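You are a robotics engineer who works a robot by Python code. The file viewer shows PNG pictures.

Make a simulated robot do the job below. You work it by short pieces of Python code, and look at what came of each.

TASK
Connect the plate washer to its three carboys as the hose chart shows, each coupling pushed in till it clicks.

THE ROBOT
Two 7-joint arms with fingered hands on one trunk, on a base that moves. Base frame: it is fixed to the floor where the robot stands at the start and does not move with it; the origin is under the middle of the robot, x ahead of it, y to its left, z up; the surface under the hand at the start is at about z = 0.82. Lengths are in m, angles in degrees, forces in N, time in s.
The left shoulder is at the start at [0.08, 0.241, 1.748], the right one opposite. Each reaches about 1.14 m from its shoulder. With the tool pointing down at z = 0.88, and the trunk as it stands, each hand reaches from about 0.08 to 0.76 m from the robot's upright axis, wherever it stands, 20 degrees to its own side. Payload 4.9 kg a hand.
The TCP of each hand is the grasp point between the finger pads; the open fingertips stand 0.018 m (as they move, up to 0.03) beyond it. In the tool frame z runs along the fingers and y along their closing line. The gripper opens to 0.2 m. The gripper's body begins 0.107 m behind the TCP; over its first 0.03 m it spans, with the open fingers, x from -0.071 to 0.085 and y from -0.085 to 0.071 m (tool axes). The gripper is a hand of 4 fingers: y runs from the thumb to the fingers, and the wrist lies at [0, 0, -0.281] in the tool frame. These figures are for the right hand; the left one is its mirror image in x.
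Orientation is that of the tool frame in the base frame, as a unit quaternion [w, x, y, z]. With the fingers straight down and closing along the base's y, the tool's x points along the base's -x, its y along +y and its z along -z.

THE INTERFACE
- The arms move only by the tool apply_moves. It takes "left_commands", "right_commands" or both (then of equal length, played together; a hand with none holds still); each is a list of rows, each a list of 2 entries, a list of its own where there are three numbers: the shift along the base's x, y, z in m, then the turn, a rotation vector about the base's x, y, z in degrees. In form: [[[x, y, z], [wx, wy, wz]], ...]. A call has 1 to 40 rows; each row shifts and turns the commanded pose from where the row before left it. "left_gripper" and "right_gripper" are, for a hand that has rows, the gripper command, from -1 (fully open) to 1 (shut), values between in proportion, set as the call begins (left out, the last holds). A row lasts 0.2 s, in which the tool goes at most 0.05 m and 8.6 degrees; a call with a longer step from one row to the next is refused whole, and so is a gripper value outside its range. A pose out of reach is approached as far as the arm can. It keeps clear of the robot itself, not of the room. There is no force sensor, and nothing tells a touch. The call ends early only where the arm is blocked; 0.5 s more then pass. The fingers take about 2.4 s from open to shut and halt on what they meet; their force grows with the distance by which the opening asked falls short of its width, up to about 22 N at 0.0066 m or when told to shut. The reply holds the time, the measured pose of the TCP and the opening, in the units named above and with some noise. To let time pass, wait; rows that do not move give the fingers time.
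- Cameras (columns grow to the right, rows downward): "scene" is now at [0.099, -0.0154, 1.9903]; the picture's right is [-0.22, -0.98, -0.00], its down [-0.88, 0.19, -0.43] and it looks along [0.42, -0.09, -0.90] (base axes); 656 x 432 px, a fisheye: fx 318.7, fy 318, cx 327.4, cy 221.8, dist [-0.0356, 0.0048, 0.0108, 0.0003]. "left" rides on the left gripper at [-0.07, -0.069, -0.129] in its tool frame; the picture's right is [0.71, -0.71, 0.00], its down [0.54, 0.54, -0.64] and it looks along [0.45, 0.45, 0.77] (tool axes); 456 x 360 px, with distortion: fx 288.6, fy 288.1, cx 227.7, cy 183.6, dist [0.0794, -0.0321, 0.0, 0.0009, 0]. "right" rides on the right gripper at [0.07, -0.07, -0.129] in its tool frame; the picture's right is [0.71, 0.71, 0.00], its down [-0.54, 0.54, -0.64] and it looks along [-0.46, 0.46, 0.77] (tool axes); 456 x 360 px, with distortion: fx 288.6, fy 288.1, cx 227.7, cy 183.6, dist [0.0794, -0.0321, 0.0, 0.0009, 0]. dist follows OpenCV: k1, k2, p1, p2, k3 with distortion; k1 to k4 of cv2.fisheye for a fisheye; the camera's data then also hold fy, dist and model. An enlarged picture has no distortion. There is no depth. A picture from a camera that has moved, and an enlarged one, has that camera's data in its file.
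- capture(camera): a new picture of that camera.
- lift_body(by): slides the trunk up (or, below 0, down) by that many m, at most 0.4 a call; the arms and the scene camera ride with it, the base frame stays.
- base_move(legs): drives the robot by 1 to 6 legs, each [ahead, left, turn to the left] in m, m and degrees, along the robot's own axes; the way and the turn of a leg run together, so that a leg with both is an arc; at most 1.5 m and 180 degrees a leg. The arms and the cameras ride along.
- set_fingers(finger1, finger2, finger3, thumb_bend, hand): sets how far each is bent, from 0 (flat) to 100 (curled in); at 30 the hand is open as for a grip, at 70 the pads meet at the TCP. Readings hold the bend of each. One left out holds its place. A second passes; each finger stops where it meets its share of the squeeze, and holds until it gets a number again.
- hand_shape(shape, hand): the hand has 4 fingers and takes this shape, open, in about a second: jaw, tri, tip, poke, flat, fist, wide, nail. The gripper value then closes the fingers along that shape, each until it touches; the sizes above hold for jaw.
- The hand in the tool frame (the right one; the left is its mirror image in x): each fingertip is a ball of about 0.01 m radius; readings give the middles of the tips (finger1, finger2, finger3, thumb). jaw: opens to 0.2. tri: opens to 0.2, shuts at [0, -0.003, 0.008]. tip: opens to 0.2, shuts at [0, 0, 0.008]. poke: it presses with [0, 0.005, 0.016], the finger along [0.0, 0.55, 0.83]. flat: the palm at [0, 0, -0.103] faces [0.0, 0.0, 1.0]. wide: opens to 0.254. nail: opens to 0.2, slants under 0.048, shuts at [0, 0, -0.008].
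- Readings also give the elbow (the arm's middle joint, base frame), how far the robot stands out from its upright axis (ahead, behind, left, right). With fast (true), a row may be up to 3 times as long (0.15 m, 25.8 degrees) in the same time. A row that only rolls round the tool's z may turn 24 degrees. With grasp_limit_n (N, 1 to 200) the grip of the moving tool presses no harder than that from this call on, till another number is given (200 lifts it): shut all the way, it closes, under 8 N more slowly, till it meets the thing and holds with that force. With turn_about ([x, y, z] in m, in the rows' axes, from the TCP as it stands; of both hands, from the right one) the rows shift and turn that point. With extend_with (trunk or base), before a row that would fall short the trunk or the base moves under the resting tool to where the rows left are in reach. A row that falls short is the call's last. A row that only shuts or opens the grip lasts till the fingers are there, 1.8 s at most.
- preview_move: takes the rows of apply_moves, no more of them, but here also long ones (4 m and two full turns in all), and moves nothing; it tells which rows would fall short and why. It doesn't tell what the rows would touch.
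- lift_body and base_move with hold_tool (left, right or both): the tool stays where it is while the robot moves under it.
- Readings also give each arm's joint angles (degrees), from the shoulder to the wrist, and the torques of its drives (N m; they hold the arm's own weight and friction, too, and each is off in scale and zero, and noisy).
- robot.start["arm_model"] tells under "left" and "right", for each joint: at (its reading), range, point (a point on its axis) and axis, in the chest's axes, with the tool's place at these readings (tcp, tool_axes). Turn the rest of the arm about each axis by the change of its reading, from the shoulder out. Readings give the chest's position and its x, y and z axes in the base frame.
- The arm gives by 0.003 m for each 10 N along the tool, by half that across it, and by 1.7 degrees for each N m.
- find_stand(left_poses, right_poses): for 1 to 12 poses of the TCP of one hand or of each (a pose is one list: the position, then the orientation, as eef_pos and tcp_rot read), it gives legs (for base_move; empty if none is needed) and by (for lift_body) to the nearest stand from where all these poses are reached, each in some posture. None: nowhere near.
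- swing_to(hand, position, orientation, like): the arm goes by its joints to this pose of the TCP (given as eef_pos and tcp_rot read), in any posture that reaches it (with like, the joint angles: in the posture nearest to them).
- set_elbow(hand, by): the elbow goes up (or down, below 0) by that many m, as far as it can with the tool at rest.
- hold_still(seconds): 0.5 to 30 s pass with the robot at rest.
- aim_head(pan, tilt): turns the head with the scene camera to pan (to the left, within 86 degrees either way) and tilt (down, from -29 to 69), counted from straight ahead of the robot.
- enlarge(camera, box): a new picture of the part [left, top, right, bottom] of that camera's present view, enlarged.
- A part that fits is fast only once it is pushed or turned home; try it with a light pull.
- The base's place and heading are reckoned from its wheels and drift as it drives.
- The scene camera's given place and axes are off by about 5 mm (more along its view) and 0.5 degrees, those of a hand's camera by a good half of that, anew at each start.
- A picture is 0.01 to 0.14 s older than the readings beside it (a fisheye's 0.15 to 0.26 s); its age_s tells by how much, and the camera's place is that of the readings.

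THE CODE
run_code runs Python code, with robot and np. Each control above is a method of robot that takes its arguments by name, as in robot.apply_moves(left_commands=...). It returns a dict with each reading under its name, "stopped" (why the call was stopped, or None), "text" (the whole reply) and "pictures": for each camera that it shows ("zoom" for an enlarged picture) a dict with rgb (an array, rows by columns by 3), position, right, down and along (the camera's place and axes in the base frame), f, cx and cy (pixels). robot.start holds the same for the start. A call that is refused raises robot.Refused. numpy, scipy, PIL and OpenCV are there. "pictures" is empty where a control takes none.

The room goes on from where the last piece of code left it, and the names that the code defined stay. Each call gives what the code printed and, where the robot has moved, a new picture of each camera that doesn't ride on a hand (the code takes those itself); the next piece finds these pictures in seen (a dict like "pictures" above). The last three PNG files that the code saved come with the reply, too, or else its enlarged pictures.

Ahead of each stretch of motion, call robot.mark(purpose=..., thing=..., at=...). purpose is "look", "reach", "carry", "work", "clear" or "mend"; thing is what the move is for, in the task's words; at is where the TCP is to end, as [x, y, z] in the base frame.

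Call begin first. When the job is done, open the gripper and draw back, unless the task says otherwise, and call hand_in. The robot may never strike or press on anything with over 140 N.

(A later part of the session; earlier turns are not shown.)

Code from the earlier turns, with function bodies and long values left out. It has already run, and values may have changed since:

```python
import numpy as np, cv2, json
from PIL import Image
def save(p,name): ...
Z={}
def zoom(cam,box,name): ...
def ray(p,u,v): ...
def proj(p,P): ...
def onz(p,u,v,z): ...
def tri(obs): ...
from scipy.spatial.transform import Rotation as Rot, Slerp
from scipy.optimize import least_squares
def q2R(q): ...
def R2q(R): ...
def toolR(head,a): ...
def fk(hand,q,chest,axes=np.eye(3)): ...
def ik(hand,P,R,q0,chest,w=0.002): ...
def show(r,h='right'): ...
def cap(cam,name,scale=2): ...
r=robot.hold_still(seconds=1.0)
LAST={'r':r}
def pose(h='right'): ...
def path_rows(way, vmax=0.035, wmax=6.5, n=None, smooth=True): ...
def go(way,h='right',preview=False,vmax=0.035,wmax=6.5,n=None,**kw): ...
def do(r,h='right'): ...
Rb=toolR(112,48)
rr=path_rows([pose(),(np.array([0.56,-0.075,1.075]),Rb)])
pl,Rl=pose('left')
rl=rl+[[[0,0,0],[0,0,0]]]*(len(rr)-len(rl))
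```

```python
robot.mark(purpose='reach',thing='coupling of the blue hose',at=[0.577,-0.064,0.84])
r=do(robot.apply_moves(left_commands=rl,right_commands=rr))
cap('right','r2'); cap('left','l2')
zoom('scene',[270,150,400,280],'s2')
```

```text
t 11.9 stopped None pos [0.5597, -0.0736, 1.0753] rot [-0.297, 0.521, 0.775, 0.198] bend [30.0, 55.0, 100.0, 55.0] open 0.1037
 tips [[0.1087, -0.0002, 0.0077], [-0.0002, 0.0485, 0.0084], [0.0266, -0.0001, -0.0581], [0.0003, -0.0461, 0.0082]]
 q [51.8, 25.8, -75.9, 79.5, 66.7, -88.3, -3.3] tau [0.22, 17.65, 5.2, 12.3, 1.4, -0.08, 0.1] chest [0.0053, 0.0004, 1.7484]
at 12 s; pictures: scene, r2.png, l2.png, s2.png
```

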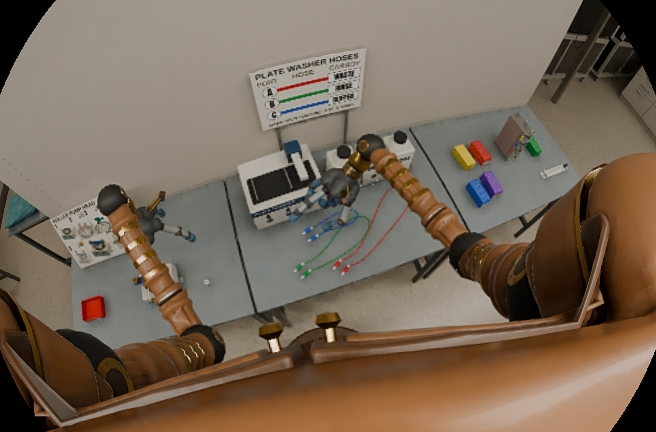

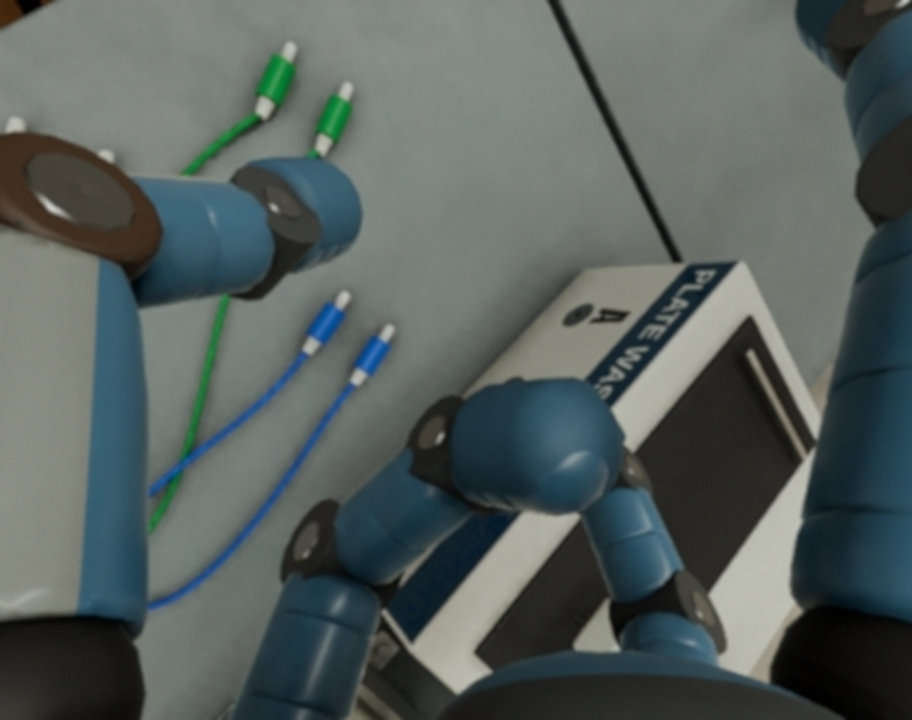

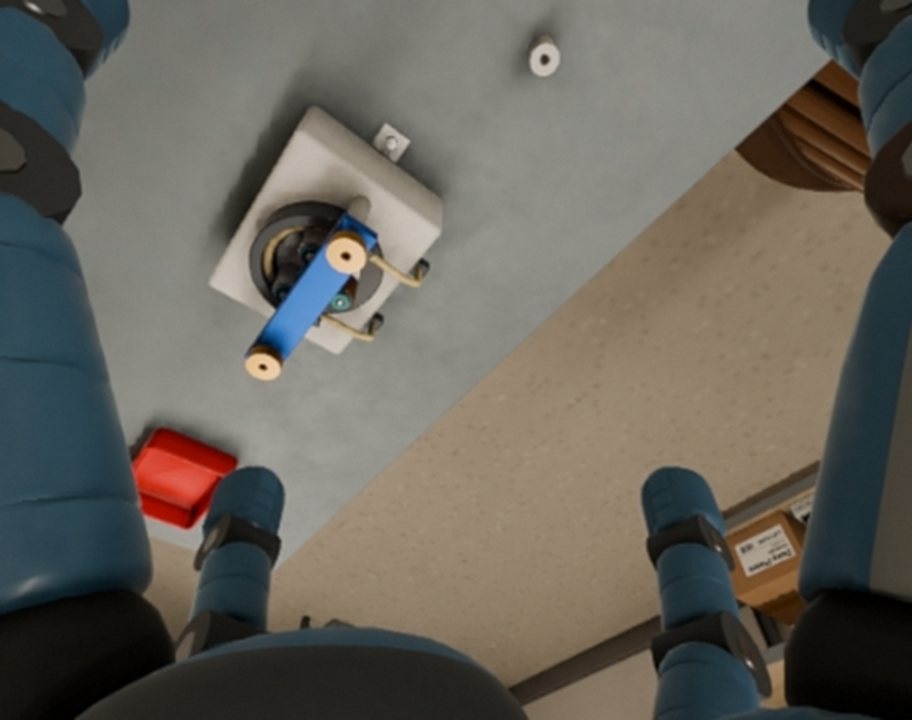

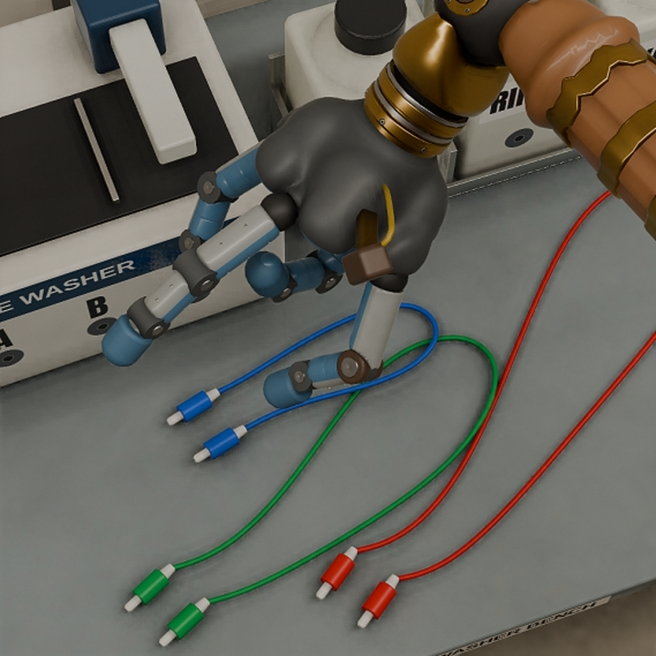

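```python
TC=dict(position=np.array([0.07,-0.07,-0.129]),f=288.6,fy=288.1,cx=227.7,cy=183.6,dist=np.array([0.0794,-0.0321,0,0.0009,0]),model='radial')
P0,R0=pose(); p=Z['r2']
for k in ['right','down','along']: TC[k]=R0.T@np.array(p[k])
print(R0.T@(np.array(p['position'])-P0),TC)
def onplane(p,u,v,n,d0):
    o,d=ray(p,u,v); n=np.array(n,float); return o+d*(d0-o@n)/(d@n)
h=lambda u,v:((u+.5)/2-.5,(v+.5)/2-.5)
for n,(u,v) in dict(PIP100=(303,543),DIP100=(432,432),PIP76=(260,566),DIP76=(355,415),PIP59=(229,597),DIP59=(298,450)).items(): print(n,onplane(TC,*h(u,v),[0,1,0],-0.012))
for n,(u,v) in dict(thPIP55=(80,190),thDIP55=(281,202),f2PIP55=(700,608),f2DIP55=(632,468)).items(): print(n,onplane(TC,*h(u,v),[1,0,0],0.012))
print(proj(TC,LAST['r']['right_fingertips'])*2, proj(TC,[[0,0,.008],[.019,0,.026]])*2)
s=Z['s2']; T=lambda X:R0.T@(X-P0)
for n,(u,v) in dict(f1root=(281,210),f1PIP=(196,272),f1DIP=(148,318),f1tip=(122,344)).items():
    X=onplane(s,u,v,R0[:,1],R0[:,1]@P0); print(n,T(X))
print(proj(s,np.array(LAST['r']['right_fingertips'])@R0.T+P0))
zoom('scene',[285,160,375,250],'s2b')
```

```text
[ 0.0701 -0.0689 -0.1289] {'position': array([ 0.07 , -0.07 , -0.129]), 'f': 288.6, 'fy': 288.1, 'cx': 227.7, 'cy': 183.6, 'dist': array([ 0.0794, -0.0321,  0.    ,  0.0009,  0.    ]), 'model': 'radial', 'right': array([ 0.7084,  0.7058, -0.0009]), 'down': array([-0.5412,  0.5423, -0.6426]), 'along': array([-0.4531,  0.4558,  0.7661])}
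PIP100 [-0.0371 -0.012  -0.0524]
DIP100 [ 0.0054 -0.012  -0.0463]
PIP76 [-0.0555 -0.012  -0.0501]
DIP76 [-0.0255 -0.012  -0.0192]
PIP59 [-0.0676 -0.012  -0.0533]
DIP59 [-0.0529 -0.012  -0.0141]
thPIP55 [ 0.012  -0.082  -0.0538]
thDIP55 [ 0.012  -0.0598 -0.0214]
f2PIP55 [ 0.012   0.0773 -0.0523]
f2DIP55 [ 0.012   0.063  -0.0147]
[[843.1624   8.8585]
 [557.7845 409.4152]
 [556.9033 453.766 ]
 [326.7749 219.6475]] [[454.3414 325.4957]
 [499.2038 253.8957]]
f1root [ 0.0378 -0.     -0.1091]
f1PIP [ 0.0755 -0.     -0.0574]
f1DIP [ 0.0889 -0.     -0.0178]
f1tip [ 0.0955 -0.      0.005 ]
[[104.8463 349.0396]
 [180.1374 282.639 ]
 [247.8579 267.7081]
 [258.4568 387.0246]]
at 12 s; pictures: s2b.png
```

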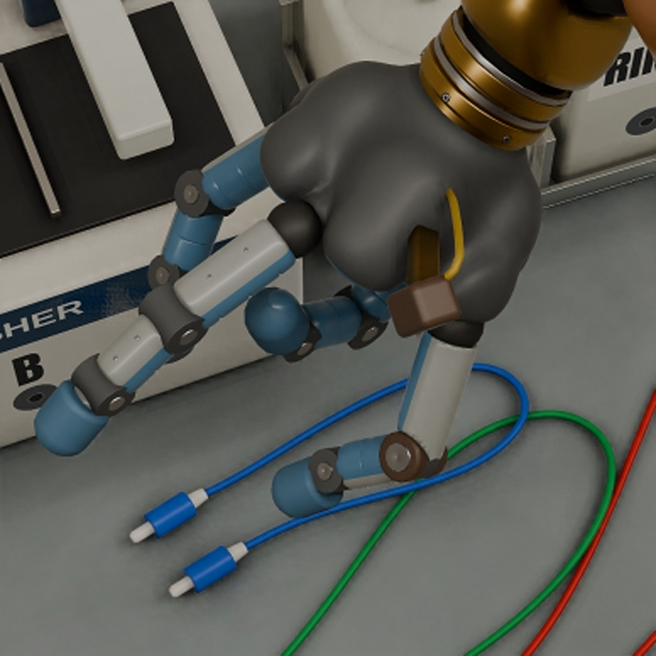

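```python
ps=[robot.capture(camera='right')['pictures']['right'] for i in range(6)]
print(np.array([p['position'] for p in ps])); print(np.array([p['along'] for p in ps]))
zoom('right',[135,130,215,210],'r2_blue'); zoom('right',[110,10,190,90],'r2_green'); zoom('right',[270,110,390,230],'r2_A')
```

```text
[[ 0.509  -0.1308  1.2183]
 [ 0.509  -0.1308  1.2183]
 [ 0.509  -0.1308  1.2183]
 [ 0.509  -0.1308  1.2183]
 [ 0.509  -0.1308  1.2183]
 [ 0.509  -0.1308  1.2183]]
[[ 0.3542  0.3321 -0.8742]
 [ 0.3542  0.3321 -0.8742]
 [ 0.3542  0.3321 -0.8742]
 [ 0.3542  0.3321 -0.8742]
 [ 0.3542  0.3321 -0.8742]
 [ 0.3542  0.3321 -0.8742]]
at 12 s; pictures: r2_blue.png, r2_green.png, r2_A.png
```

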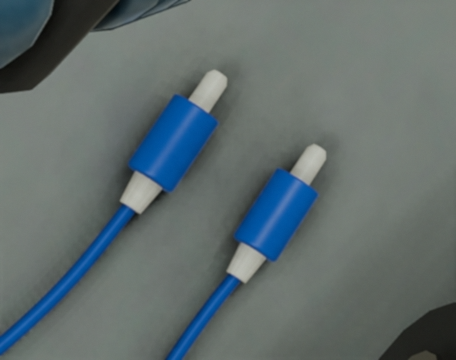

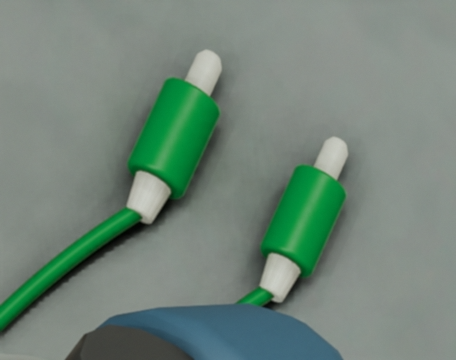

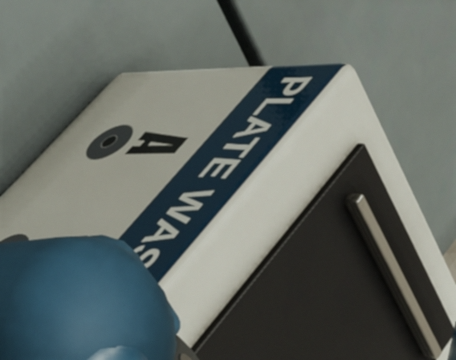

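```python
print('b2tip',tri([(Z['r2_blue'],219,72),(Z['r_plugs'],210,288)]))
print('b2tail',tri([(Z['r2_blue'],130,207),(Z['r_plugs'],160,271)]))
print('b1tip',tri([(Z['r2_blue'],319,147),(Z['r_plugs'],181,319)]))
print('b1tail',tri([(Z['r2_blue'],237,277),(Z['r_plugs'],133,303)]))
print('g1tail',tri([(Z['r2_green'],272,295),(Z['r_plugs'],321,255)]),tri([(Z['r2_green'],272,295),(Z['l_plugs'],227,129)]))
print('g2tail',tri([(Z['r2_green'],140,215),(Z['r_plugs'],349,217)]),tri([(Z['r2_green'],140,215),(Z['l_plugs'],313,150)]))
print('A',tri([(Z['r2_A'],109,142),(Z['s_wash'],140,455)]))
robot.mark(purpose='reach',thing='coupling of the blue hose',at=[0.577,-0.064,0.84])
r=do(robot.set_fingers(finger1=100,finger3=62,hand='right'))
r=do(robot.lift_body(by=-0.10))
cap('right','r3'); zoom('scene',[270,150,400,280],'s3')
```

```text
b2tip (array([ 0.5725, -0.026 ,  0.8291]), [0.0011, 0.0011])
b2tail (array([ 0.5931, -0.0709,  0.8264]), [0.0007, 0.0007])
b1tip (array([ 0.6098, -0.0106,  0.829 ]), [0.001, 0.001])
b1tail (array([ 0.6305, -0.0549,  0.826 ]), [0.001, 0.001])
g1tail (array([0.4885, 0.0086, 0.8266]), [0.001, 0.001]) (array([0.4898, 0.0061, 0.8333]), [0.0, 0.0])
g2tail (array([ 0.4555, -0.0129,  0.8258]), [0.0008, 0.0008]) (array([ 0.4572, -0.0152,  0.8339]), [0.0003, 0.0003])
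A (array([0.6586, 0.0867, 0.9024]), [0.0017, 0.0017])
t 13.9 stopped None pos [0.5595, -0.0758, 1.0759] rot [-0.297, 0.521, 0.775, 0.198] bend [57.0, 55.0, 74.0, 55.0] open 0.0464
 tips [[0.0402, 0.0002, 0.0105], [-0.0002, 0.0485, 0.0084], [-0.01, 0.0001, -0.0052], [0.0003, -0.0461, 0.0082]]
 q [52.0, 25.7, -75.9, 79.4, 66.7, -88.3, -3.5] tau [-0.17, 17.48, 4.98, 12.49, 1.39, -0.07, 0.21] chest [0.0053, 0.0002, 1.7484]
t 15.7 stopped None pos [0.5602, -0.0735, 0.9765] rot [-0.297, 0.521, 0.775, 0.198] bend [86.0, 55.0, 62.0, 55.0] open 0.0443
 tips [[-0.0157, -0.0004, -0.026], [-0.0002, 0.0485, 0.0084], [-0.0288, -0.0002, 0.0086], [0.0003, -0.0461, 0.0082]]
 q [51.5, 25.3, -74.9, 79.3, 66.1, -88.8, -3.7] tau [-0.85, 17.76, 5.23, 11.49, 1.52, 0.02, 0.16] chest [0.0052, 0.0005, 1.648]
at 16 s; pictures: scene, r3.png, s3.png
```

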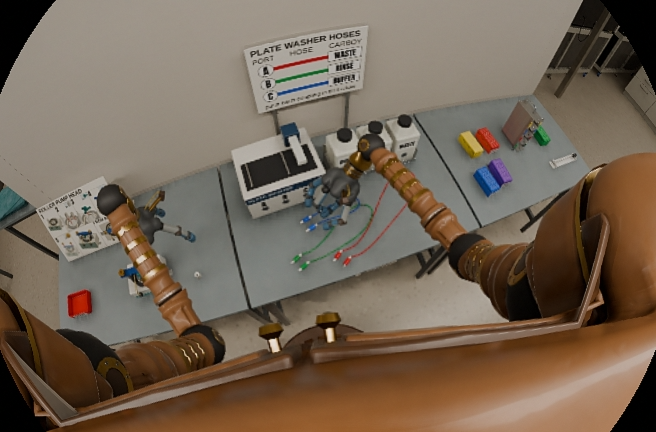

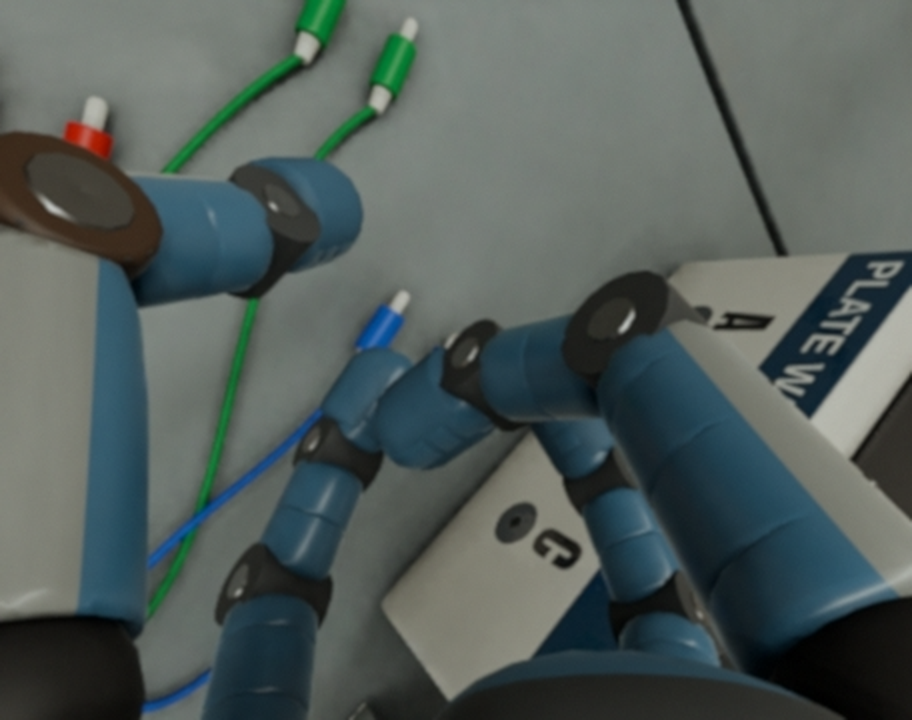

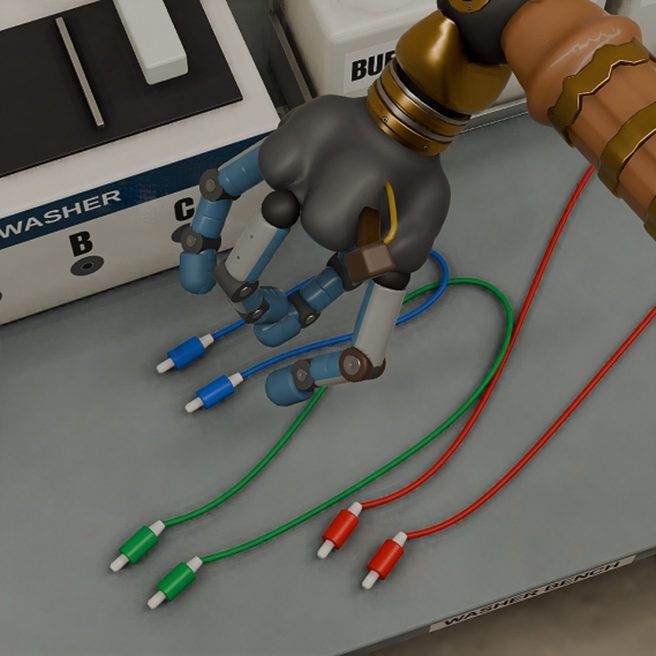

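```python
zoom('right',[180,220,310,350],'r3_C'); zoom('right',[165,130,235,200],'r3_blue'); zoom('right',[145,0,225,80],'r3_green')
```

```text
at 16 s; pictures: r3_C.png, r3_blue.png, r3_green.png
```

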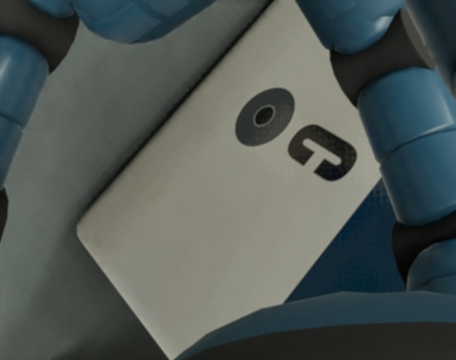

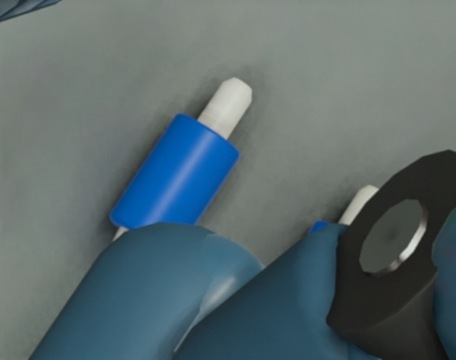

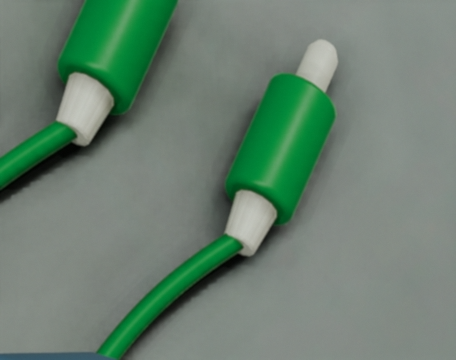

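```python
OBS=[] # (point, picture name, cam, view id, u, v)
def add(pic,cam,view,**pts):
    for k,(u,v) in pts.items(): OBS.append((k,pic,cam,view,u,v))
add('s_wash','scene','s0',C=(437,354),B=(290,404),A=(140,455))
add('s_carb','scene','s0',BUF=(117.5,408),RIN=(304.5,352),WAS=(491,296))
add('plugs','scene','s0',b1tip=(175,181),b1tail=(256,131),b2tip=(217,240),b2tail=(299,188),g1tip=(109,476),g1tail=(183,408),g2tip=(164,531),g2tail=(238,461),r1tip=(413,457),r1tail=(467,379),r2tip=(479,502),r2tail=(533,422))
add('r_sock','right','r0',C=(370,226),BUF=(253.5,194),RIN=(179.5,153.5),WAS=(88,103))
add('r_plugs','right','r0',b1tip=(181,319),b1tail=(133,303),b2tip=(210,288),b2tail=(160,271),g1tail=(321,255),g2tail=(349,217),r1tip=(324,137),r1tail=(256,133),r2tip=(347,87),r2tail=(277,84))
add('l_plugs','left','l0',g1tip=(171,243),g1tail=(227,129),g2tip=(252,260),g2tail=(313,150))
add('r2_blue','right','r2',b2tip=(219,72),b2tail=(130,207),b1tip=(319,147),b1tail=(237,277))
add('r2_green','right','r2',g1tail=(272,295),g2tail=(140,215),g1tip=(338,139),g2tip=(209,52))
add('r2_A','right','r2',A=(109,142))
add('r3_C','right','r3',C=(265,116.5))
add('r3_blue','right','r3',b2tip=(241,81))
add('r3_green','right','r3',g1tip=(324,43),g1tail=(243,247),g2tail=(72,135))
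add('s3','scene','s3',B=(87,266),b1tip=(158,371),b2tip=(187,410),b1tail=(214,337),b2tail=(242,376),g1tip=(113,569),g1tail=(163,523),g2tip=(150,607),g2tail=(199,560),r1tip=(321,556),r1tail=(358,505),r2tip=(365,587),r2tail=(403,535))
CAL={c:np.zeros(6) for c in['scene','right','left']}; VOFF={}
def corr(p,c,vo=None):
    B=np.stack([p['right'],p['down'],p['along']],1); u_,_,v_=np.linalg.svd(B); B=u_@v_
    q=dict(p); pos=np.array(p['position'])+B@c[:3]; B=B@Rot.from_rotvec(c[3:]).as_matrix()
    if vo is not None: pos=pos+vo[:3]; B=Rot.from_rotvec(vo[3:]).as_matrix()@B
    q['position']=pos; q['right'],q['down'],q['along']=B.T; return q
PTS={}
def bundle(verbose=True,extra=None):
    names=sorted({o[0] for o in OBS}); views=sorted({o[3] for o in OBS}); cams=['scene','right','left']
    X0=[]
    for n in names:
        ob=[(Z[o[1]],o[4],o[5]) for o in OBS if o[0]==n]
        X0.append(PTS.get(n,tri(ob)[0] if len(ob)>1 else onz(*ob[0],0.89)))
    x0=np.r_[np.ravel(X0),np.zeros(18+6*len(views))]; N=3*len(names)
    def f(x):
        X=dict(zip(names,x[:N].reshape(-1,3))); C=dict(zip(cams,x[N:N+18].reshape(3,6))); V=dict(zip(views,x[N+18:].reshape(-1,6))); cache={}; res=[]
        for n,pic,cam,view,u,v in OBS:
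            if pic not in cache: cache[pic]=corr(Z[pic],C[cam],V[view])
            p=cache[pic]; d=np.linalg.norm(X[n]-p['position'])
            sig=np.hypot(0.8,(0.0006 if ('tip' in n or 'tail' in n) else 0.0001)*p['f']/d)
            res+=list((proj(p,X[n])-[u,v])/sig)
        for c in cams:
            s=1 if c=='scene' else .6; res+=list(C[c][:3]/(0.005*s))+list(C[c][3:]/np.radians(.5*s))
        for v in views: res+=list(V[v][:3]/0.0007)+list(V[v][3:]/np.radians(.1))
        if extra: res+=list(extra(X,C))
        return np.array(res)
    s=least_squares(f,x0,x_scale=0.001); x=s.x; cov=np.linalg.inv(s.jac.T@s.jac); sd=np.sqrt(np.diag(cov))
    PTS.update(zip(names,x[:N].reshape(-1,3))); CAL.update(zip(cams,x[N:N+18].reshape(3,6))); VOFF.update(zip(views,x[N+18:].reshape(-1,6)))
    if verbose:
        print('rms',np.sqrt(np.mean(s.fun[:2*len(OBS)]**2)),'max',np.abs(s.fun).max())
        for i,n in enumerate(names): print(n,PTS[n],(sd[3*i:3*i+3]*1000).round(1))
        for i,c in enumerate(cams): print(c,(CAL[c][:3]*1000).round(1),np.degrees(CAL[c][3:]).round(2),(sd[N+6*i:N+6*i+3]*1000).round(1))
def ex(X,C):
    zs=np.array([X[k][2] for k in X if 'tip' in k or 'tail' in k])
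    return list((zs-zs.mean())/0.001)+[(X['A'][2]-X['C'][2])/.0005]+list((X['B']-(X['A']+X['C'])/2)/.0005)
bundle(extra=ex)
```

```text
rms 0.44295590104761534 max 1.3406458754787571
A [0.6742 0.1053 0.8735] [1.6 2.2 3. ]
B [0.6867 0.0261 0.8735] [1.5 2.  3. ]
BUF [ 0.776  -0.2318  0.8743] [1.9 1.7 3.5]
C [ 0.6991 -0.0532  0.8735] [1.5 1.8 3. ]
RIN [ 0.7911 -0.3534  0.8741] [2.3 1.6 3.7]
WAS [ 0.8076 -0.4784  0.8724] [3.1 1.7 4.4]
b1tail [ 0.6303 -0.0574  0.8282] [1.4 1.8 3.1]
b1tip [ 0.6108 -0.0113  0.8283] [1.4 1.9 3.1]
b2tail [ 0.5933 -0.0728  0.8282] [1.4 1.8 3.1]
b2tip [ 0.5735 -0.0268  0.8286] [1.4 1.9 3.1]
g1tail [0.4896 0.0067 0.8284] [1.5 2.1 3. ]
g1tip [0.4618 0.0478 0.8283] [1.6 2.2 3. ]
g2tail [ 0.4566 -0.0148  0.8282] [1.5 2.1 3. ]
g2tip [0.4289 0.0261 0.8282] [1.6 2.2 3. ]
r1tail [ 0.4736 -0.1357  0.8275] [1.5 1.9 3. ]
r1tip [ 0.44   -0.1002  0.8289] [1.5 2.  3. ]
r2tail [ 0.4447 -0.1622  0.8281] [1.5 1.9 3. ]
r2tip [ 0.4113 -0.1265  0.8285] [1.6 2.  3. ]
scene [-1.6  1.  -5. ] [ 0.05 -0.59 -0.26] [4.1 4.3 3.7]
right [0.1 1.3 0.1] [ 0.05 -0.15  0.13] [1.9 1.8 2.4]
left [-0.9 -0.7  0.5] [-0.01 -0.03 -0.16] [2.5 2.3 2.6]
at 16 s; pictures: none, as the robot has not moved
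```

```python
from scipy.spatial import ConvexHull
from scipy.ndimage import map_coordinates, gaussian_filter
DIM=dict(Lb=0.026,Rb=0.008,Ls=0.013,Rs=0.0037,Lt=0.011,Rt0=0.0052,Rt1=0.0036)
def parts(D):
    h=D['Lb']/2
    return dict(body=[(-h,D['Rb']-.0007),(-h+.0007,D['Rb']),(h-.0007,D['Rb']),(h,D['Rb']-.0007)],
      stem=[(h,D['Rs']),(h+D['Ls']-.0025,D['Rs']),(h+D['Ls'],D['Rs']-.0016)],
      tail=[(-h,D['Rt0']),(-h-D['Lt'],D['Rt1'])])
TH=np.linspace(0,2*np.pi,72,endpoint=False)
def ringpts(c,d,s,r,th=TH):
    e1=np.cross(d,[0.01,0.02,1.]); e1/=np.linalg.norm(e1); e2=np.cross(d,e1)
    return c+d*s+r*(np.cos(th)[:,None]*e1+np.sin(th)[:,None]*e2)
def hulls(p,c,d,D=None):
    out={}
    for k,pr in parts(D or DIM).items():
        uv=proj(p,np.vstack([ringpts(c,d,s,r) for s,r in pr])); out[k]=uv[ConvexHull(uv).vertices]
    return out
def sdist(H,pts):
    e=np.roll(H,-1,0)-H; n=np.stack([e[:,1],-e[:,0]],1); n/=np.linalg.norm(n,axis=1)[:,None]+1e-12
    return ((pts[:,None,:]-H[None])*n[None]).sum(2).max(1)
def samples(H,step=3):
    Q=np.vstack([H,H[:1]]); L=np.r_[0,np.cumsum(np.linalg.norm(np.diff(Q,axis=0),axis=1))]; t=np.arange(0,L[-1],step)
    g=lambda t:np.stack([np.interp(t%L[-1],L,Q[:,0]),np.interp(t%L[-1],L,Q[:,1])],1)
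    e=g(t+1.5)-g(t-1.5); n=np.stack([e[:,1],-e[:,0]],1); return g(t),n/np.linalg.norm(n,axis=1)[:,None]
def feats(p,col):
    I=np.asarray(p['rgb']).astype(float); R,G,B=I[...,0],I[...,1],I[...,2]
    if col=='blue': F=(B-G)/(B+G+20)*300
    if col=='green': F=(G-(R+B)/2)/(G+(R+B)/2+20)*150
    if col=='red': F=(R-(G+B)/2)/(R+(G+B)/2+20)*150
    return dict(body=gaussian_filter(F,.8),white=gaussian_filter(I.min(2),.8))
def edges(p,F,Hs,rng,mask=None,use=('body','stem','tail')):
    out={}
    for k in use:
        H=Hs[k]; pts,n=samples(H); ok=np.ones(len(pts),bool)
        for k2 in Hs:
            if k2!=k and (k=='body' or k2=='body'): ok&=sdist(Hs[k2],pts)>2
        hh,ww=F['body'].shape; ok&=(pts[:,0]>3)&(pts[:,1]>3)&(pts[:,0]<ww-4)&(pts[:,1]<hh-4)
        if mask is not None: ok&=mask(pts,k)
        pts,n=pts[ok],n[ok]
        if len(pts)==0: continue
        t=np.arange(-rng,rng+.01,.25); X=pts[:,None,:]+n[:,None,:]*t[None,:,None]
        V=map_coordinates(F['body' if k=='body' else 'white'],[X[...,1],X[...,0]],order=1,mode='nearest')
        g=-(V[:,8:]-V[:,:-8]); j=g.argmax(1); good=(g.max(1)>(14 if k=='body' else 8))&(j>0)&(j<g.shape[1]-1)
        if good.any(): out[k]=(pts+n*t[4:-4][j][:,None])[good]
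    return out
def dirv(hd,el): return np.array([np.cos(hd)*np.cos(el),np.sin(hd)*np.cos(el),np.sin(el)])
def draw(p,Hs,E=None,name='ov',k=2,extra=None):
    I=cv2.resize(np.asarray(p['rgb']).astype(np.uint8),None,fx=k,fy=k,interpolation=cv2.INTER_CUBIC).copy()
    for H in Hs: cv2.polylines(I,[np.round(((H+.5)*k-.5)*16).astype(np.int32)],True,(255,255,0),1,cv2.LINE_AA,4)
    for e in (E or []):
        for q in e: cv2.circle(I,tuple(np.round((q+.5)*k-.5).astype(int).tolist()),1,(255,0,255),-1)
    Image.fromarray(I).save(name+'.png')
def cp(name,view=None,cam='right'): return corr(Z[name],CAL[cam],VOFF.get(view))
# fit the dimensions on the green couplings
items=[('r3_green','r3','g1','green'),('r2_green','r2','g2','green'),('r2_green','r2','g1','green'),('r2_blue','r2','b1','blue'),('r2_blue','r2','b2','blue')]
keys=list(DIM); x=[DIM[k] for k in keys]
for pic,v,n,col in items:
    a,b=PTS[n+'tip'],PTS[n+'tail']; d=(a-b); x+=[*(a-d/np.linalg.norm(d)*0.026)[:2],np.arctan2(d[1],d[0])/50]
x=np.array(x); cams=[cp(i[0],i[1]) for i in items]; FF=[feats(Z[i[0]],i[3]) for i in items]
def HH(x,i): y=x[7+3*i:10+3*i]; return hulls(cams[i],np.array([y[0],y[1],.8282]),dirv(y[2]*50,0),dict(zip(keys,x[:7])))
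for rng in [9,6,4,3]:
    E=[edges(cams[i],FF[i],HH(x,i),rng) for i in range(len(items))]
    def f(x):
        o=[]
        for i in range(len(items)):
            H=HH(x,i); o+=[sdist(H[k],e) for k,e in E[i].items()]
        return np.concatenate(o)
    s=least_squares(f,x,x_scale=1e-4,loss='soft_l1',f_scale=.7,max_nfev=15); x=s.x
print(dict(zip(keys,x[:7].round(5))),np.median(np.abs(s.fun))); print(x[7:].reshape(-1,3)*[1,1,50*57.296])
DIM=dict(zip(keys,x[:7]))
draw(cams[0],HH(x,0).values(),E[0].values(),'ov0'); draw(cams[3],list(HH(x,3).values())+list(HH(x,4).values()),list(E[3].values())+list(E[4].values()),'ov1')
```

```text
{'Lb': np.float64(0.02619), 'Rb': np.float64(0.00775), 'Ls': np.float64(0.01295), 'Rs': np.float64(0.00359), 'Lt': np.float64(0.01023), 'Rt0': np.float64(0.00487), 'Rt1': np.float64(0.00361)} 0.25447035257664247
[[  0.4764   0.0261 123.0981]
 [  0.4437   0.0045 123.2389]
 [  0.4765   0.0259 123.225 ]
 [  0.6211  -0.0355 112.7762]
 [  0.5842  -0.051  112.5763]]
at 16 s; pictures: ov0.png, ov1.png
```

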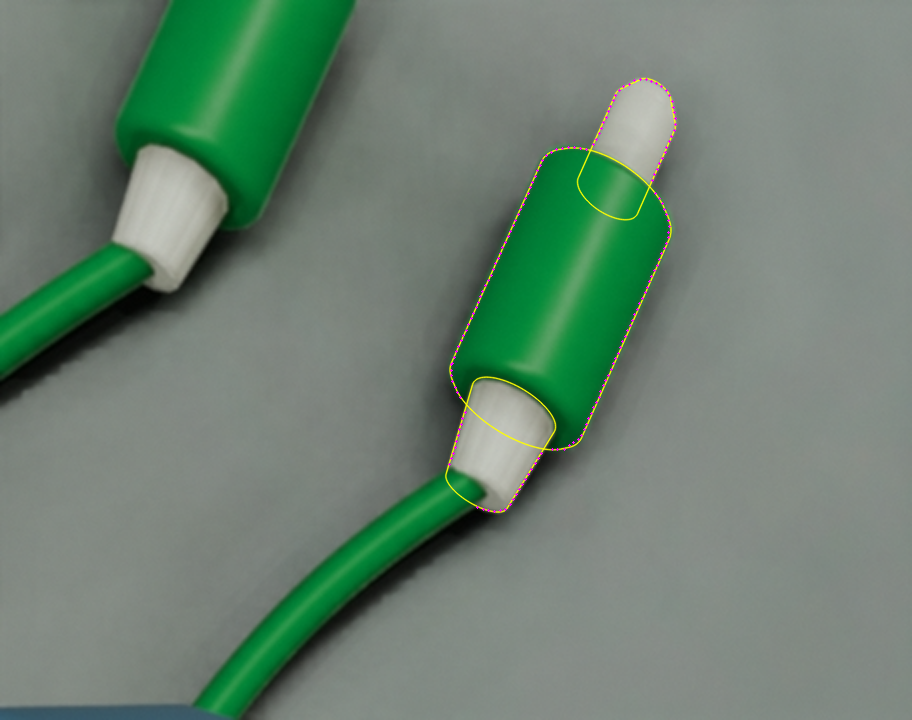

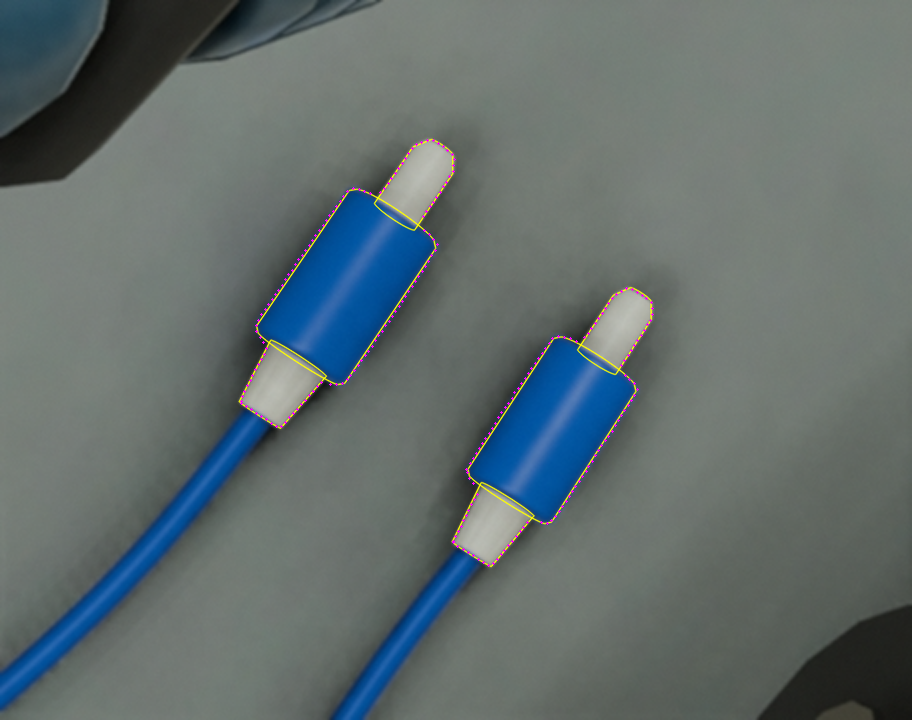

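```python
sc=cp('hose','s0','scene')
tr=dict(blue=[(153,291),(185,273),(220,250),(260,229),(300,214),(325,211),(345,218),(354,235),(347,255),(328,272),(300,283),(260,293),(220,306),(179,325)],
green=[(112,453),(145,443),(180,418),(215,378),(245,335),(280,290),(310,263),(345,245),(372,241),(398,252),(410,277),(405,305),(385,337),(350,370),(300,406),(250,438),(200,464),(144,485)],
red=[(279,438),(310,430),(345,400),(380,358),(408,300),(428,250),(450,198),(475,150),(500,118),(530,99),(560,92),(588,102),(603,130),(598,170),(575,215),(540,260),(490,320),(440,378),(395,425),(355,453),(319,463)])
HOSE={}
for k,v in tr.items():
    X=np.array([onz(sc,u,w,.823) for u,w in v]); HOSE[k]=X; print(k,np.linalg.norm(np.diff(X,axis=0),axis=1).sum()); print(X[:,:2].round(3).tolist())
c3=cp('r3_C','r3'); print('corner',onz(c3,77,229,.823),'edge',onz(c3,275,0,.823))
ca=cp('r2_A','r2'); n_w=dirv(np.radians(8.9),0); print('top corner',onplane(ca,347,65,n_w,n_w@PTS['C']),'bottom',onplane(ca,122,72,n_w,n_w@PTS['C']))
cs=cp('s_carb','s0','scene'); n_c=dirv(np.radians(7.3),0)
print('carboy shoulder',onplane(cs,330,240,n_c,n_c@PTS['RIN']),'tray lip bottom',onz(cs,20,492,.82),onz(cs,560,328,.82))
```

```text
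blue 0.40756622212306615
[[0.632, -0.057], [0.644, -0.089], [0.66, -0.125], [0.673, -0.165], [0.68, -0.205], [0.678, -0.228], [0.668, -0.244], [0.649, -0.248], [0.63, -0.237], [0.617, -0.216], [0.612, -0.188], [0.61, -0.151], [0.605, -0.113], [0.595, -0.074]]
green 0.6862857658913379
[[0.49, 0.005], [0.493, -0.024], [0.509, -0.058], [0.539, -0.095], [0.573, -0.129], [0.609, -0.169], [0.63, -0.202], [0.641, -0.237], [0.639, -0.262], [0.624, -0.283], [0.597, -0.287], [0.571, -0.275], [0.545, -0.25], [0.521, -0.212], [0.498, -0.161], [0.479, -0.113], [0.465, -0.066], [0.457, -0.016]]
red 0.9670148491409378
[[0.474, -0.137], [0.475, -0.165], [0.495, -0.201], [0.527, -0.24], [0.576, -0.279], [0.62, -0.31], [0.667, -0.344], [0.712, -0.381], [0.74, -0.414], [0.755, -0.448], [0.756, -0.479], [0.74, -0.502], [0.707, -0.506], [0.667, -0.487], [0.626, -0.451], [0.589, -0.406], [0.541, -0.345], [0.498, -0.287], [0.464, -0.237], [0.447, -0.197], [0.445, -0.165]]
corner [ 0.7169 -0.1303  0.823 ] edge [ 0.6949 -0.0055  0.823 ]
top corner [0.6659 0.1588 0.9748] bottom [0.6654 0.1622 0.8303]
carboy shoulder [ 0.7912 -0.3537  0.9867] tray lip bottom [ 0.7618 -0.1687  0.82  ] [ 0.8075 -0.536   0.82  ]
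at 16 s; pictures: none, as the robot has not moved
```

```python
A_T=52.; TZ=0.82
def grasp_pose(c,head,back=0.002,lat=0.0,h=0.0102,a=A_T):
    R=toolR(head,a); f=dirv(np.radians(head),0)
    tip=np.array([c[0],c[1],TZ+h])-f*back+R[:,1]*lat
    return tip-0.008*R[:,2],R
Pg,Rg=grasp_pose([.5842,-.051],112.6,lat=-0.001)
robot.mark(purpose='reach',thing='coupling of the blue hose',at=Pg.tolist())
r=do(robot.set_fingers(finger2=65.4,finger3=83,thumb_bend=63,hand='right'))
r=go([(Pg+[0,0,0.032],Rg)],vmax=0.025)
cap('right','r4'); zoom('right',[170,90,300,220],'r4z'); zoom('scene',[285,185,365,265],'s4')
```

```text
t 17.0 stopped None pos [0.5597, -0.074, 0.9756] rot [-0.297, 0.521, 0.775, 0.198] bend [99.0, 63.0, 78.0, 63.0] open 0.0592
 tips [[-0.026, 0.0006, -0.0562], [-0.0001, 0.0267, 0.0093], [0.0026, 0.0, -0.0095], [-0.0003, -0.0271, 0.0082]]
 q [51.6, 25.3, -74.9, 79.3, 66.1, -88.7, -3.8] tau [-0.11, 17.97, 5.0, 11.85, 1.44, -0.11, 0.15] chest [0.0053, 0.0005, 1.6479]
t 18.8 stopped None pos [0.5863, -0.0587, 0.8688] rot [-0.271, 0.525, 0.786, 0.181] bend [100.0, 65.0, 82.0, 64.0] open 0.0552
 tips [[-0.0246, 0.0, -0.0576], [-0.0007, 0.0226, 0.0076], [0.0126, -0.0007, -0.0148], [-0.001, -0.0226, 0.005]]
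 q [35.0, 29.6, -70.9, 57.1, 69.3, -74.5, -12.7] tau [-0.14, 22.37, 4.65, 10.51, 1.24, -0.29, 0.17] chest [0.0062, 0.0008, 1.6486]
at 19 s; pictures: scene, r4.png, r4z.png, s4.png
```

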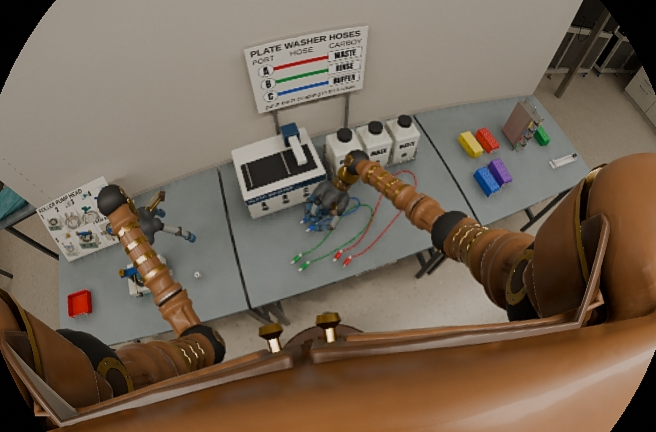

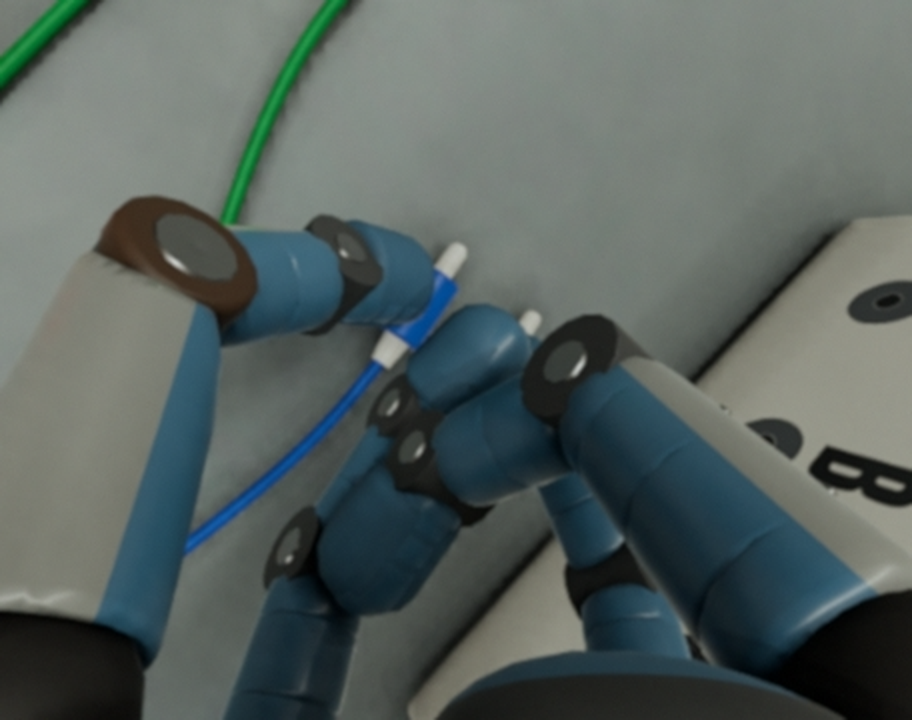

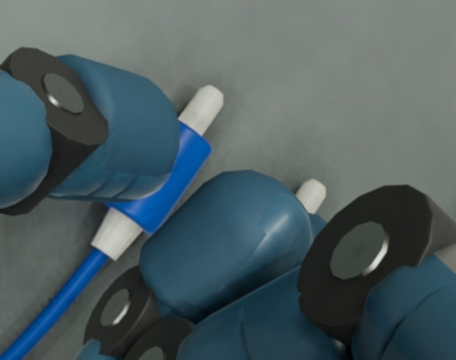

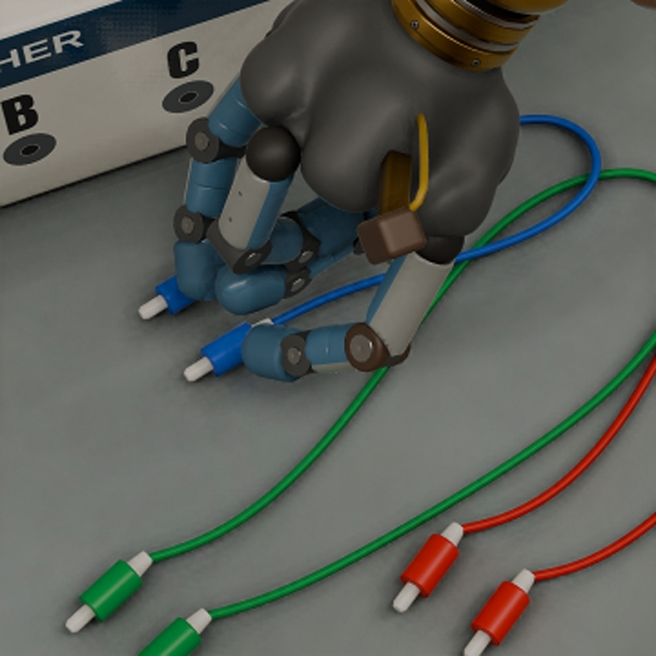

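```python
def fit_plug(p,col,c,d,free='xyh',mask=None,rngs=(9,6,4,3),use=('body','stem','tail'),name='ov',prior=None):
    F=feats(p,col); c=np.array(c,float); hd=np.arctan2(d[1],d[0]); el=np.arcsin(d[2]/np.linalg.norm(d))
    full=np.r_[c,hd/50,el/50]; idx=['xyzhe'.index(k) for k in free]
    def un(x):
        y=full.copy(); y[idx]=x; return y[:3],dirv(y[3]*50,y[4]*50)
    x=full[idx]
    for rng in rngs:
        E=edges(p,F,hulls(p,*un(x)),rng,mask,use)
        def f(x):
            H=hulls(p,*un(x)); o=[sdist(H[k],e) for k,e in E.items()]
            if prior: o.append(prior(*un(x)))
            return np.concatenate(o)
        s=least_squares(f,x,x_scale=1e-4,loss='soft_l1',f_scale=.5,max_nfev=25); x=s.x
    c,d=un(x); 
    if name: draw(p,hulls(p,c,d).values(),E.values(),name)
    print('fit',c,'head %.1f el %.1f'%(np.degrees(np.arctan2(d[1],d[0])),np.degrees(np.arcsin(d[2]))),'med %.2f n %d'%(np.median(np.abs(s.fun)),len(s.fun)))
    return c,d
def polymask(*polys):
    def m(pts,k=None):
        ok=np.ones(len(pts),bool)
        for P in polys: ok&=np.array([cv2.pointPolygonTest(np.array(P,np.float32),(float(a),float(b)),True)<-3 for a,b in pts],bool)
        return ok
    return m
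p4=cp('r4z'); m4=polymask([(60,55),(125,62),(165,92),(180,125),(176,165),(155,195),(60,205)],[(140,255),(190,190),(245,168),(300,200),(200,330)])
c,d=fit_plug(p4,'blue',[.5842,-.051,.8282],dirv(np.radians(112.6),0),mask=m4)
c2,d2=fit_plug(p4,'blue',c,d,free='xyzh',mask=m4,rngs=(4,3))
print(tri([(cp('r2_blue','r2'),*proj(cp('r2_blue','r2'),[.5842,-.051,.8282])),(p4,*proj(p4,c))]))
zoom('right',[356,120,456,240],'r4_AB')
```

```text
fit [ 0.5841 -0.0504  0.8282] head 112.5 el 0.0 med 0.25 n 109
fit [ 0.584  -0.0505  0.8286] head 112.5 el 0.0 med 0.25 n 108
(array([ 0.5836, -0.0513,  0.8307]), [0.0002, 0.0002])
at 19 s; pictures: ov.png, r4_AB.png
```

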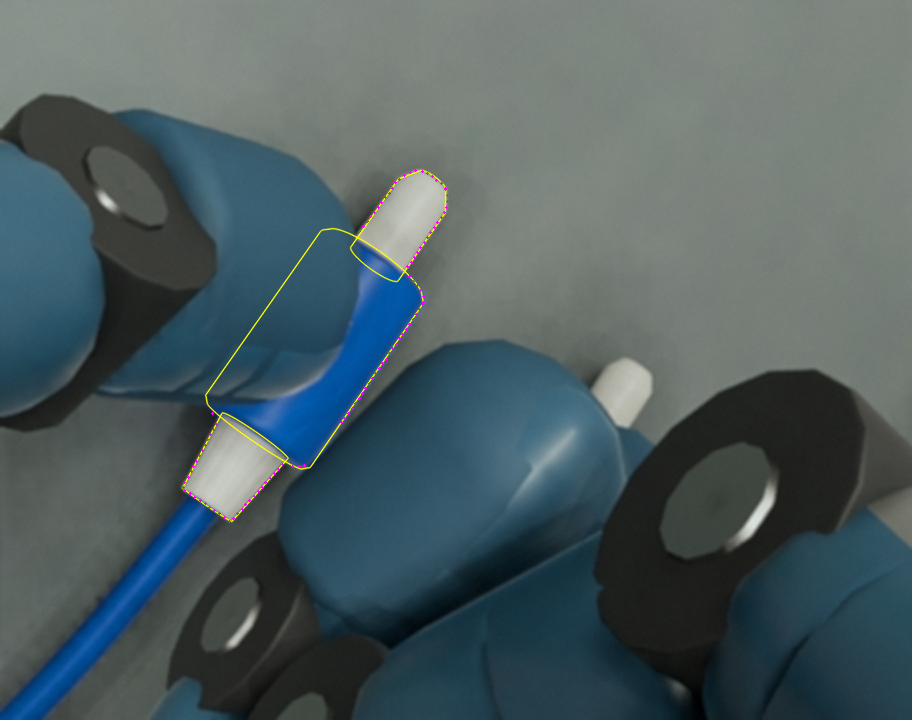

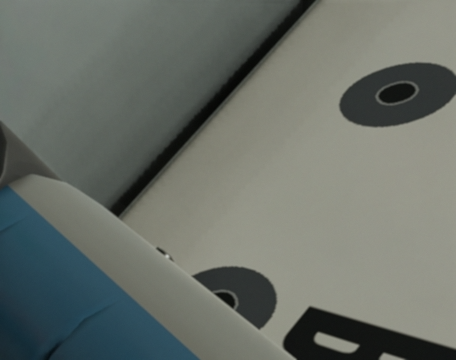

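```python
add('r4_AB','right','r4',A=(397,93.5)); add('r4z','right','r4',b2tip=tuple(proj(p4,c+d*0.026)),b2tail=tuple(proj(p4,c-d*0.0233)))
TZ=0.8205
P1,Rg=grasp_pose(c2,112.5,lat=-0.002,h=0.0165); P2,_=grasp_pose(c2,112.5,lat=-0.005,h=0.0105)
r=go([(P1,Rg),(P2,Rg)],vmax=0.008)
print(P2)
cap('right','r5'); zoom('right',[170,90,300,220],'r5z'); zoom('scene',[290,200,345,255],'s5')
```

```text
t 20.7 stopped None pos [0.5811, -0.056, 0.8379] rot [-0.269, 0.525, 0.787, 0.181] bend [100.0, 66.0, 82.0, 64.0] open 0.0552
 tips [[-0.0246, 0.0, -0.0576], [0.0018, 0.0216, 0.0075], [0.0126, -0.0007, -0.0148], [-0.001, -0.0226, 0.005]]
 q [31.1, 29.5, -69.0, 50.4, 70.9, -71.2, -17.0] tau [0.08, 23.4, 4.21, 8.1, 0.79, -0.04, 0.28] chest [0.0052, 0.0016, 1.6484]
[ 0.582  -0.0588  0.8373]
at 21 s; pictures: scene, r5.png, r5z.png, s5.png
```

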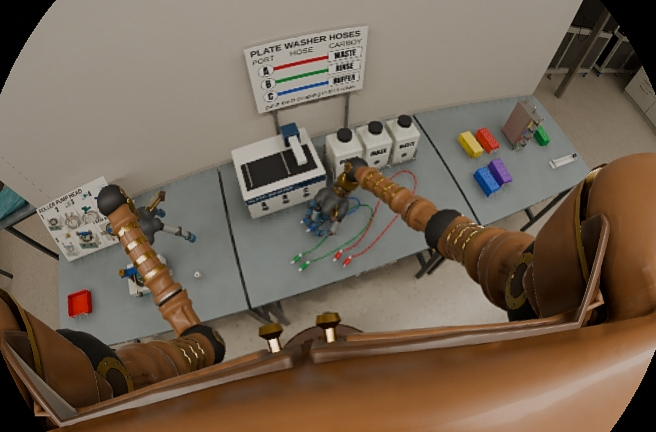

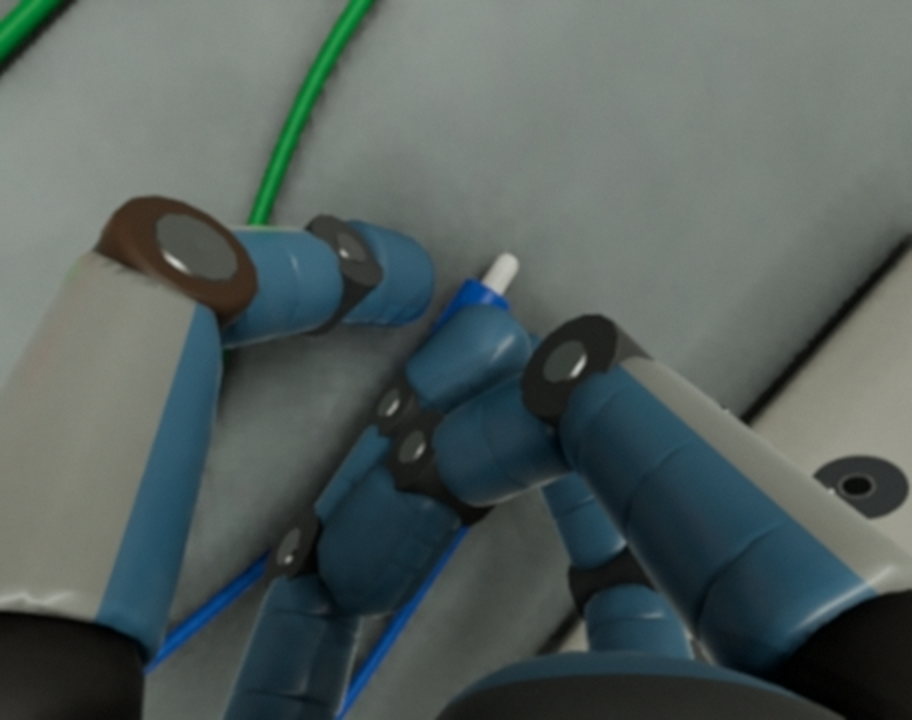

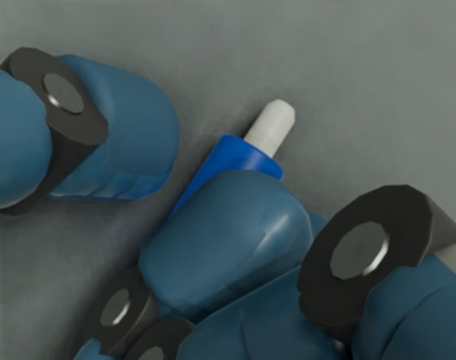

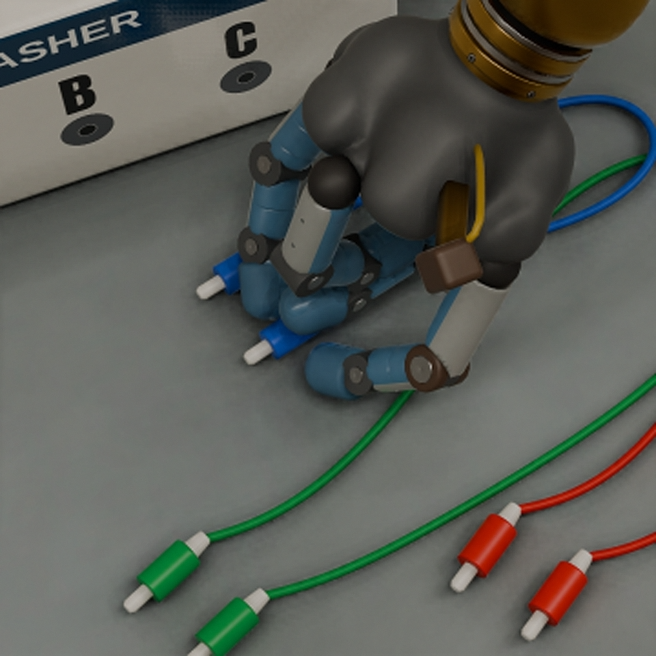

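```python
F3=[(140,255),(190,190),(215,174),(245,168),(275,177),(300,197),(315,225),(200,330)]
TH_=[(60,55),(125,62),(165,92),(180,125),(176,165),(155,195),(60,205)]
mh=polymask(F3,TH_)
def intool(c,d):
    P,R=pose(); return R.T@(c-P),R.T@d
p5=cp('r5z'); 
c,d=fit_plug(p5,'blue',[.5835,-.0507,.8282],dirv(np.radians(112.6),0),free='xyh',mask=mh,use=('body','stem'),rngs=(12,8,4,3))
print(intool(c,d))
c_,d_=fit_plug(p5,'blue',c,d,free='xyzh',mask=mh,use=('body','stem'),rngs=(4,3))
P,R=pose(); print(np.array(LAST['r']['right_fingertips'])@R.T+P)
```

```text
fit [ 0.5831 -0.0518  0.8282] head 112.7 el 0.0 med 0.25 n 86
(array([-0.0035,  0.0034,  0.0096]), array([ 0.7898, -0.0026,  0.6134]))
fit [ 0.5829 -0.0522  0.8289] head 112.7 el 0.0 med 0.24 n 87
[[ 0.602  -0.1066  0.8683]
 [ 0.5988 -0.0422  0.8331]
 [ 0.5801 -0.0555  0.8573]
 [ 0.5594 -0.0626  0.8333]]
at 21 s; pictures: ov.png
```

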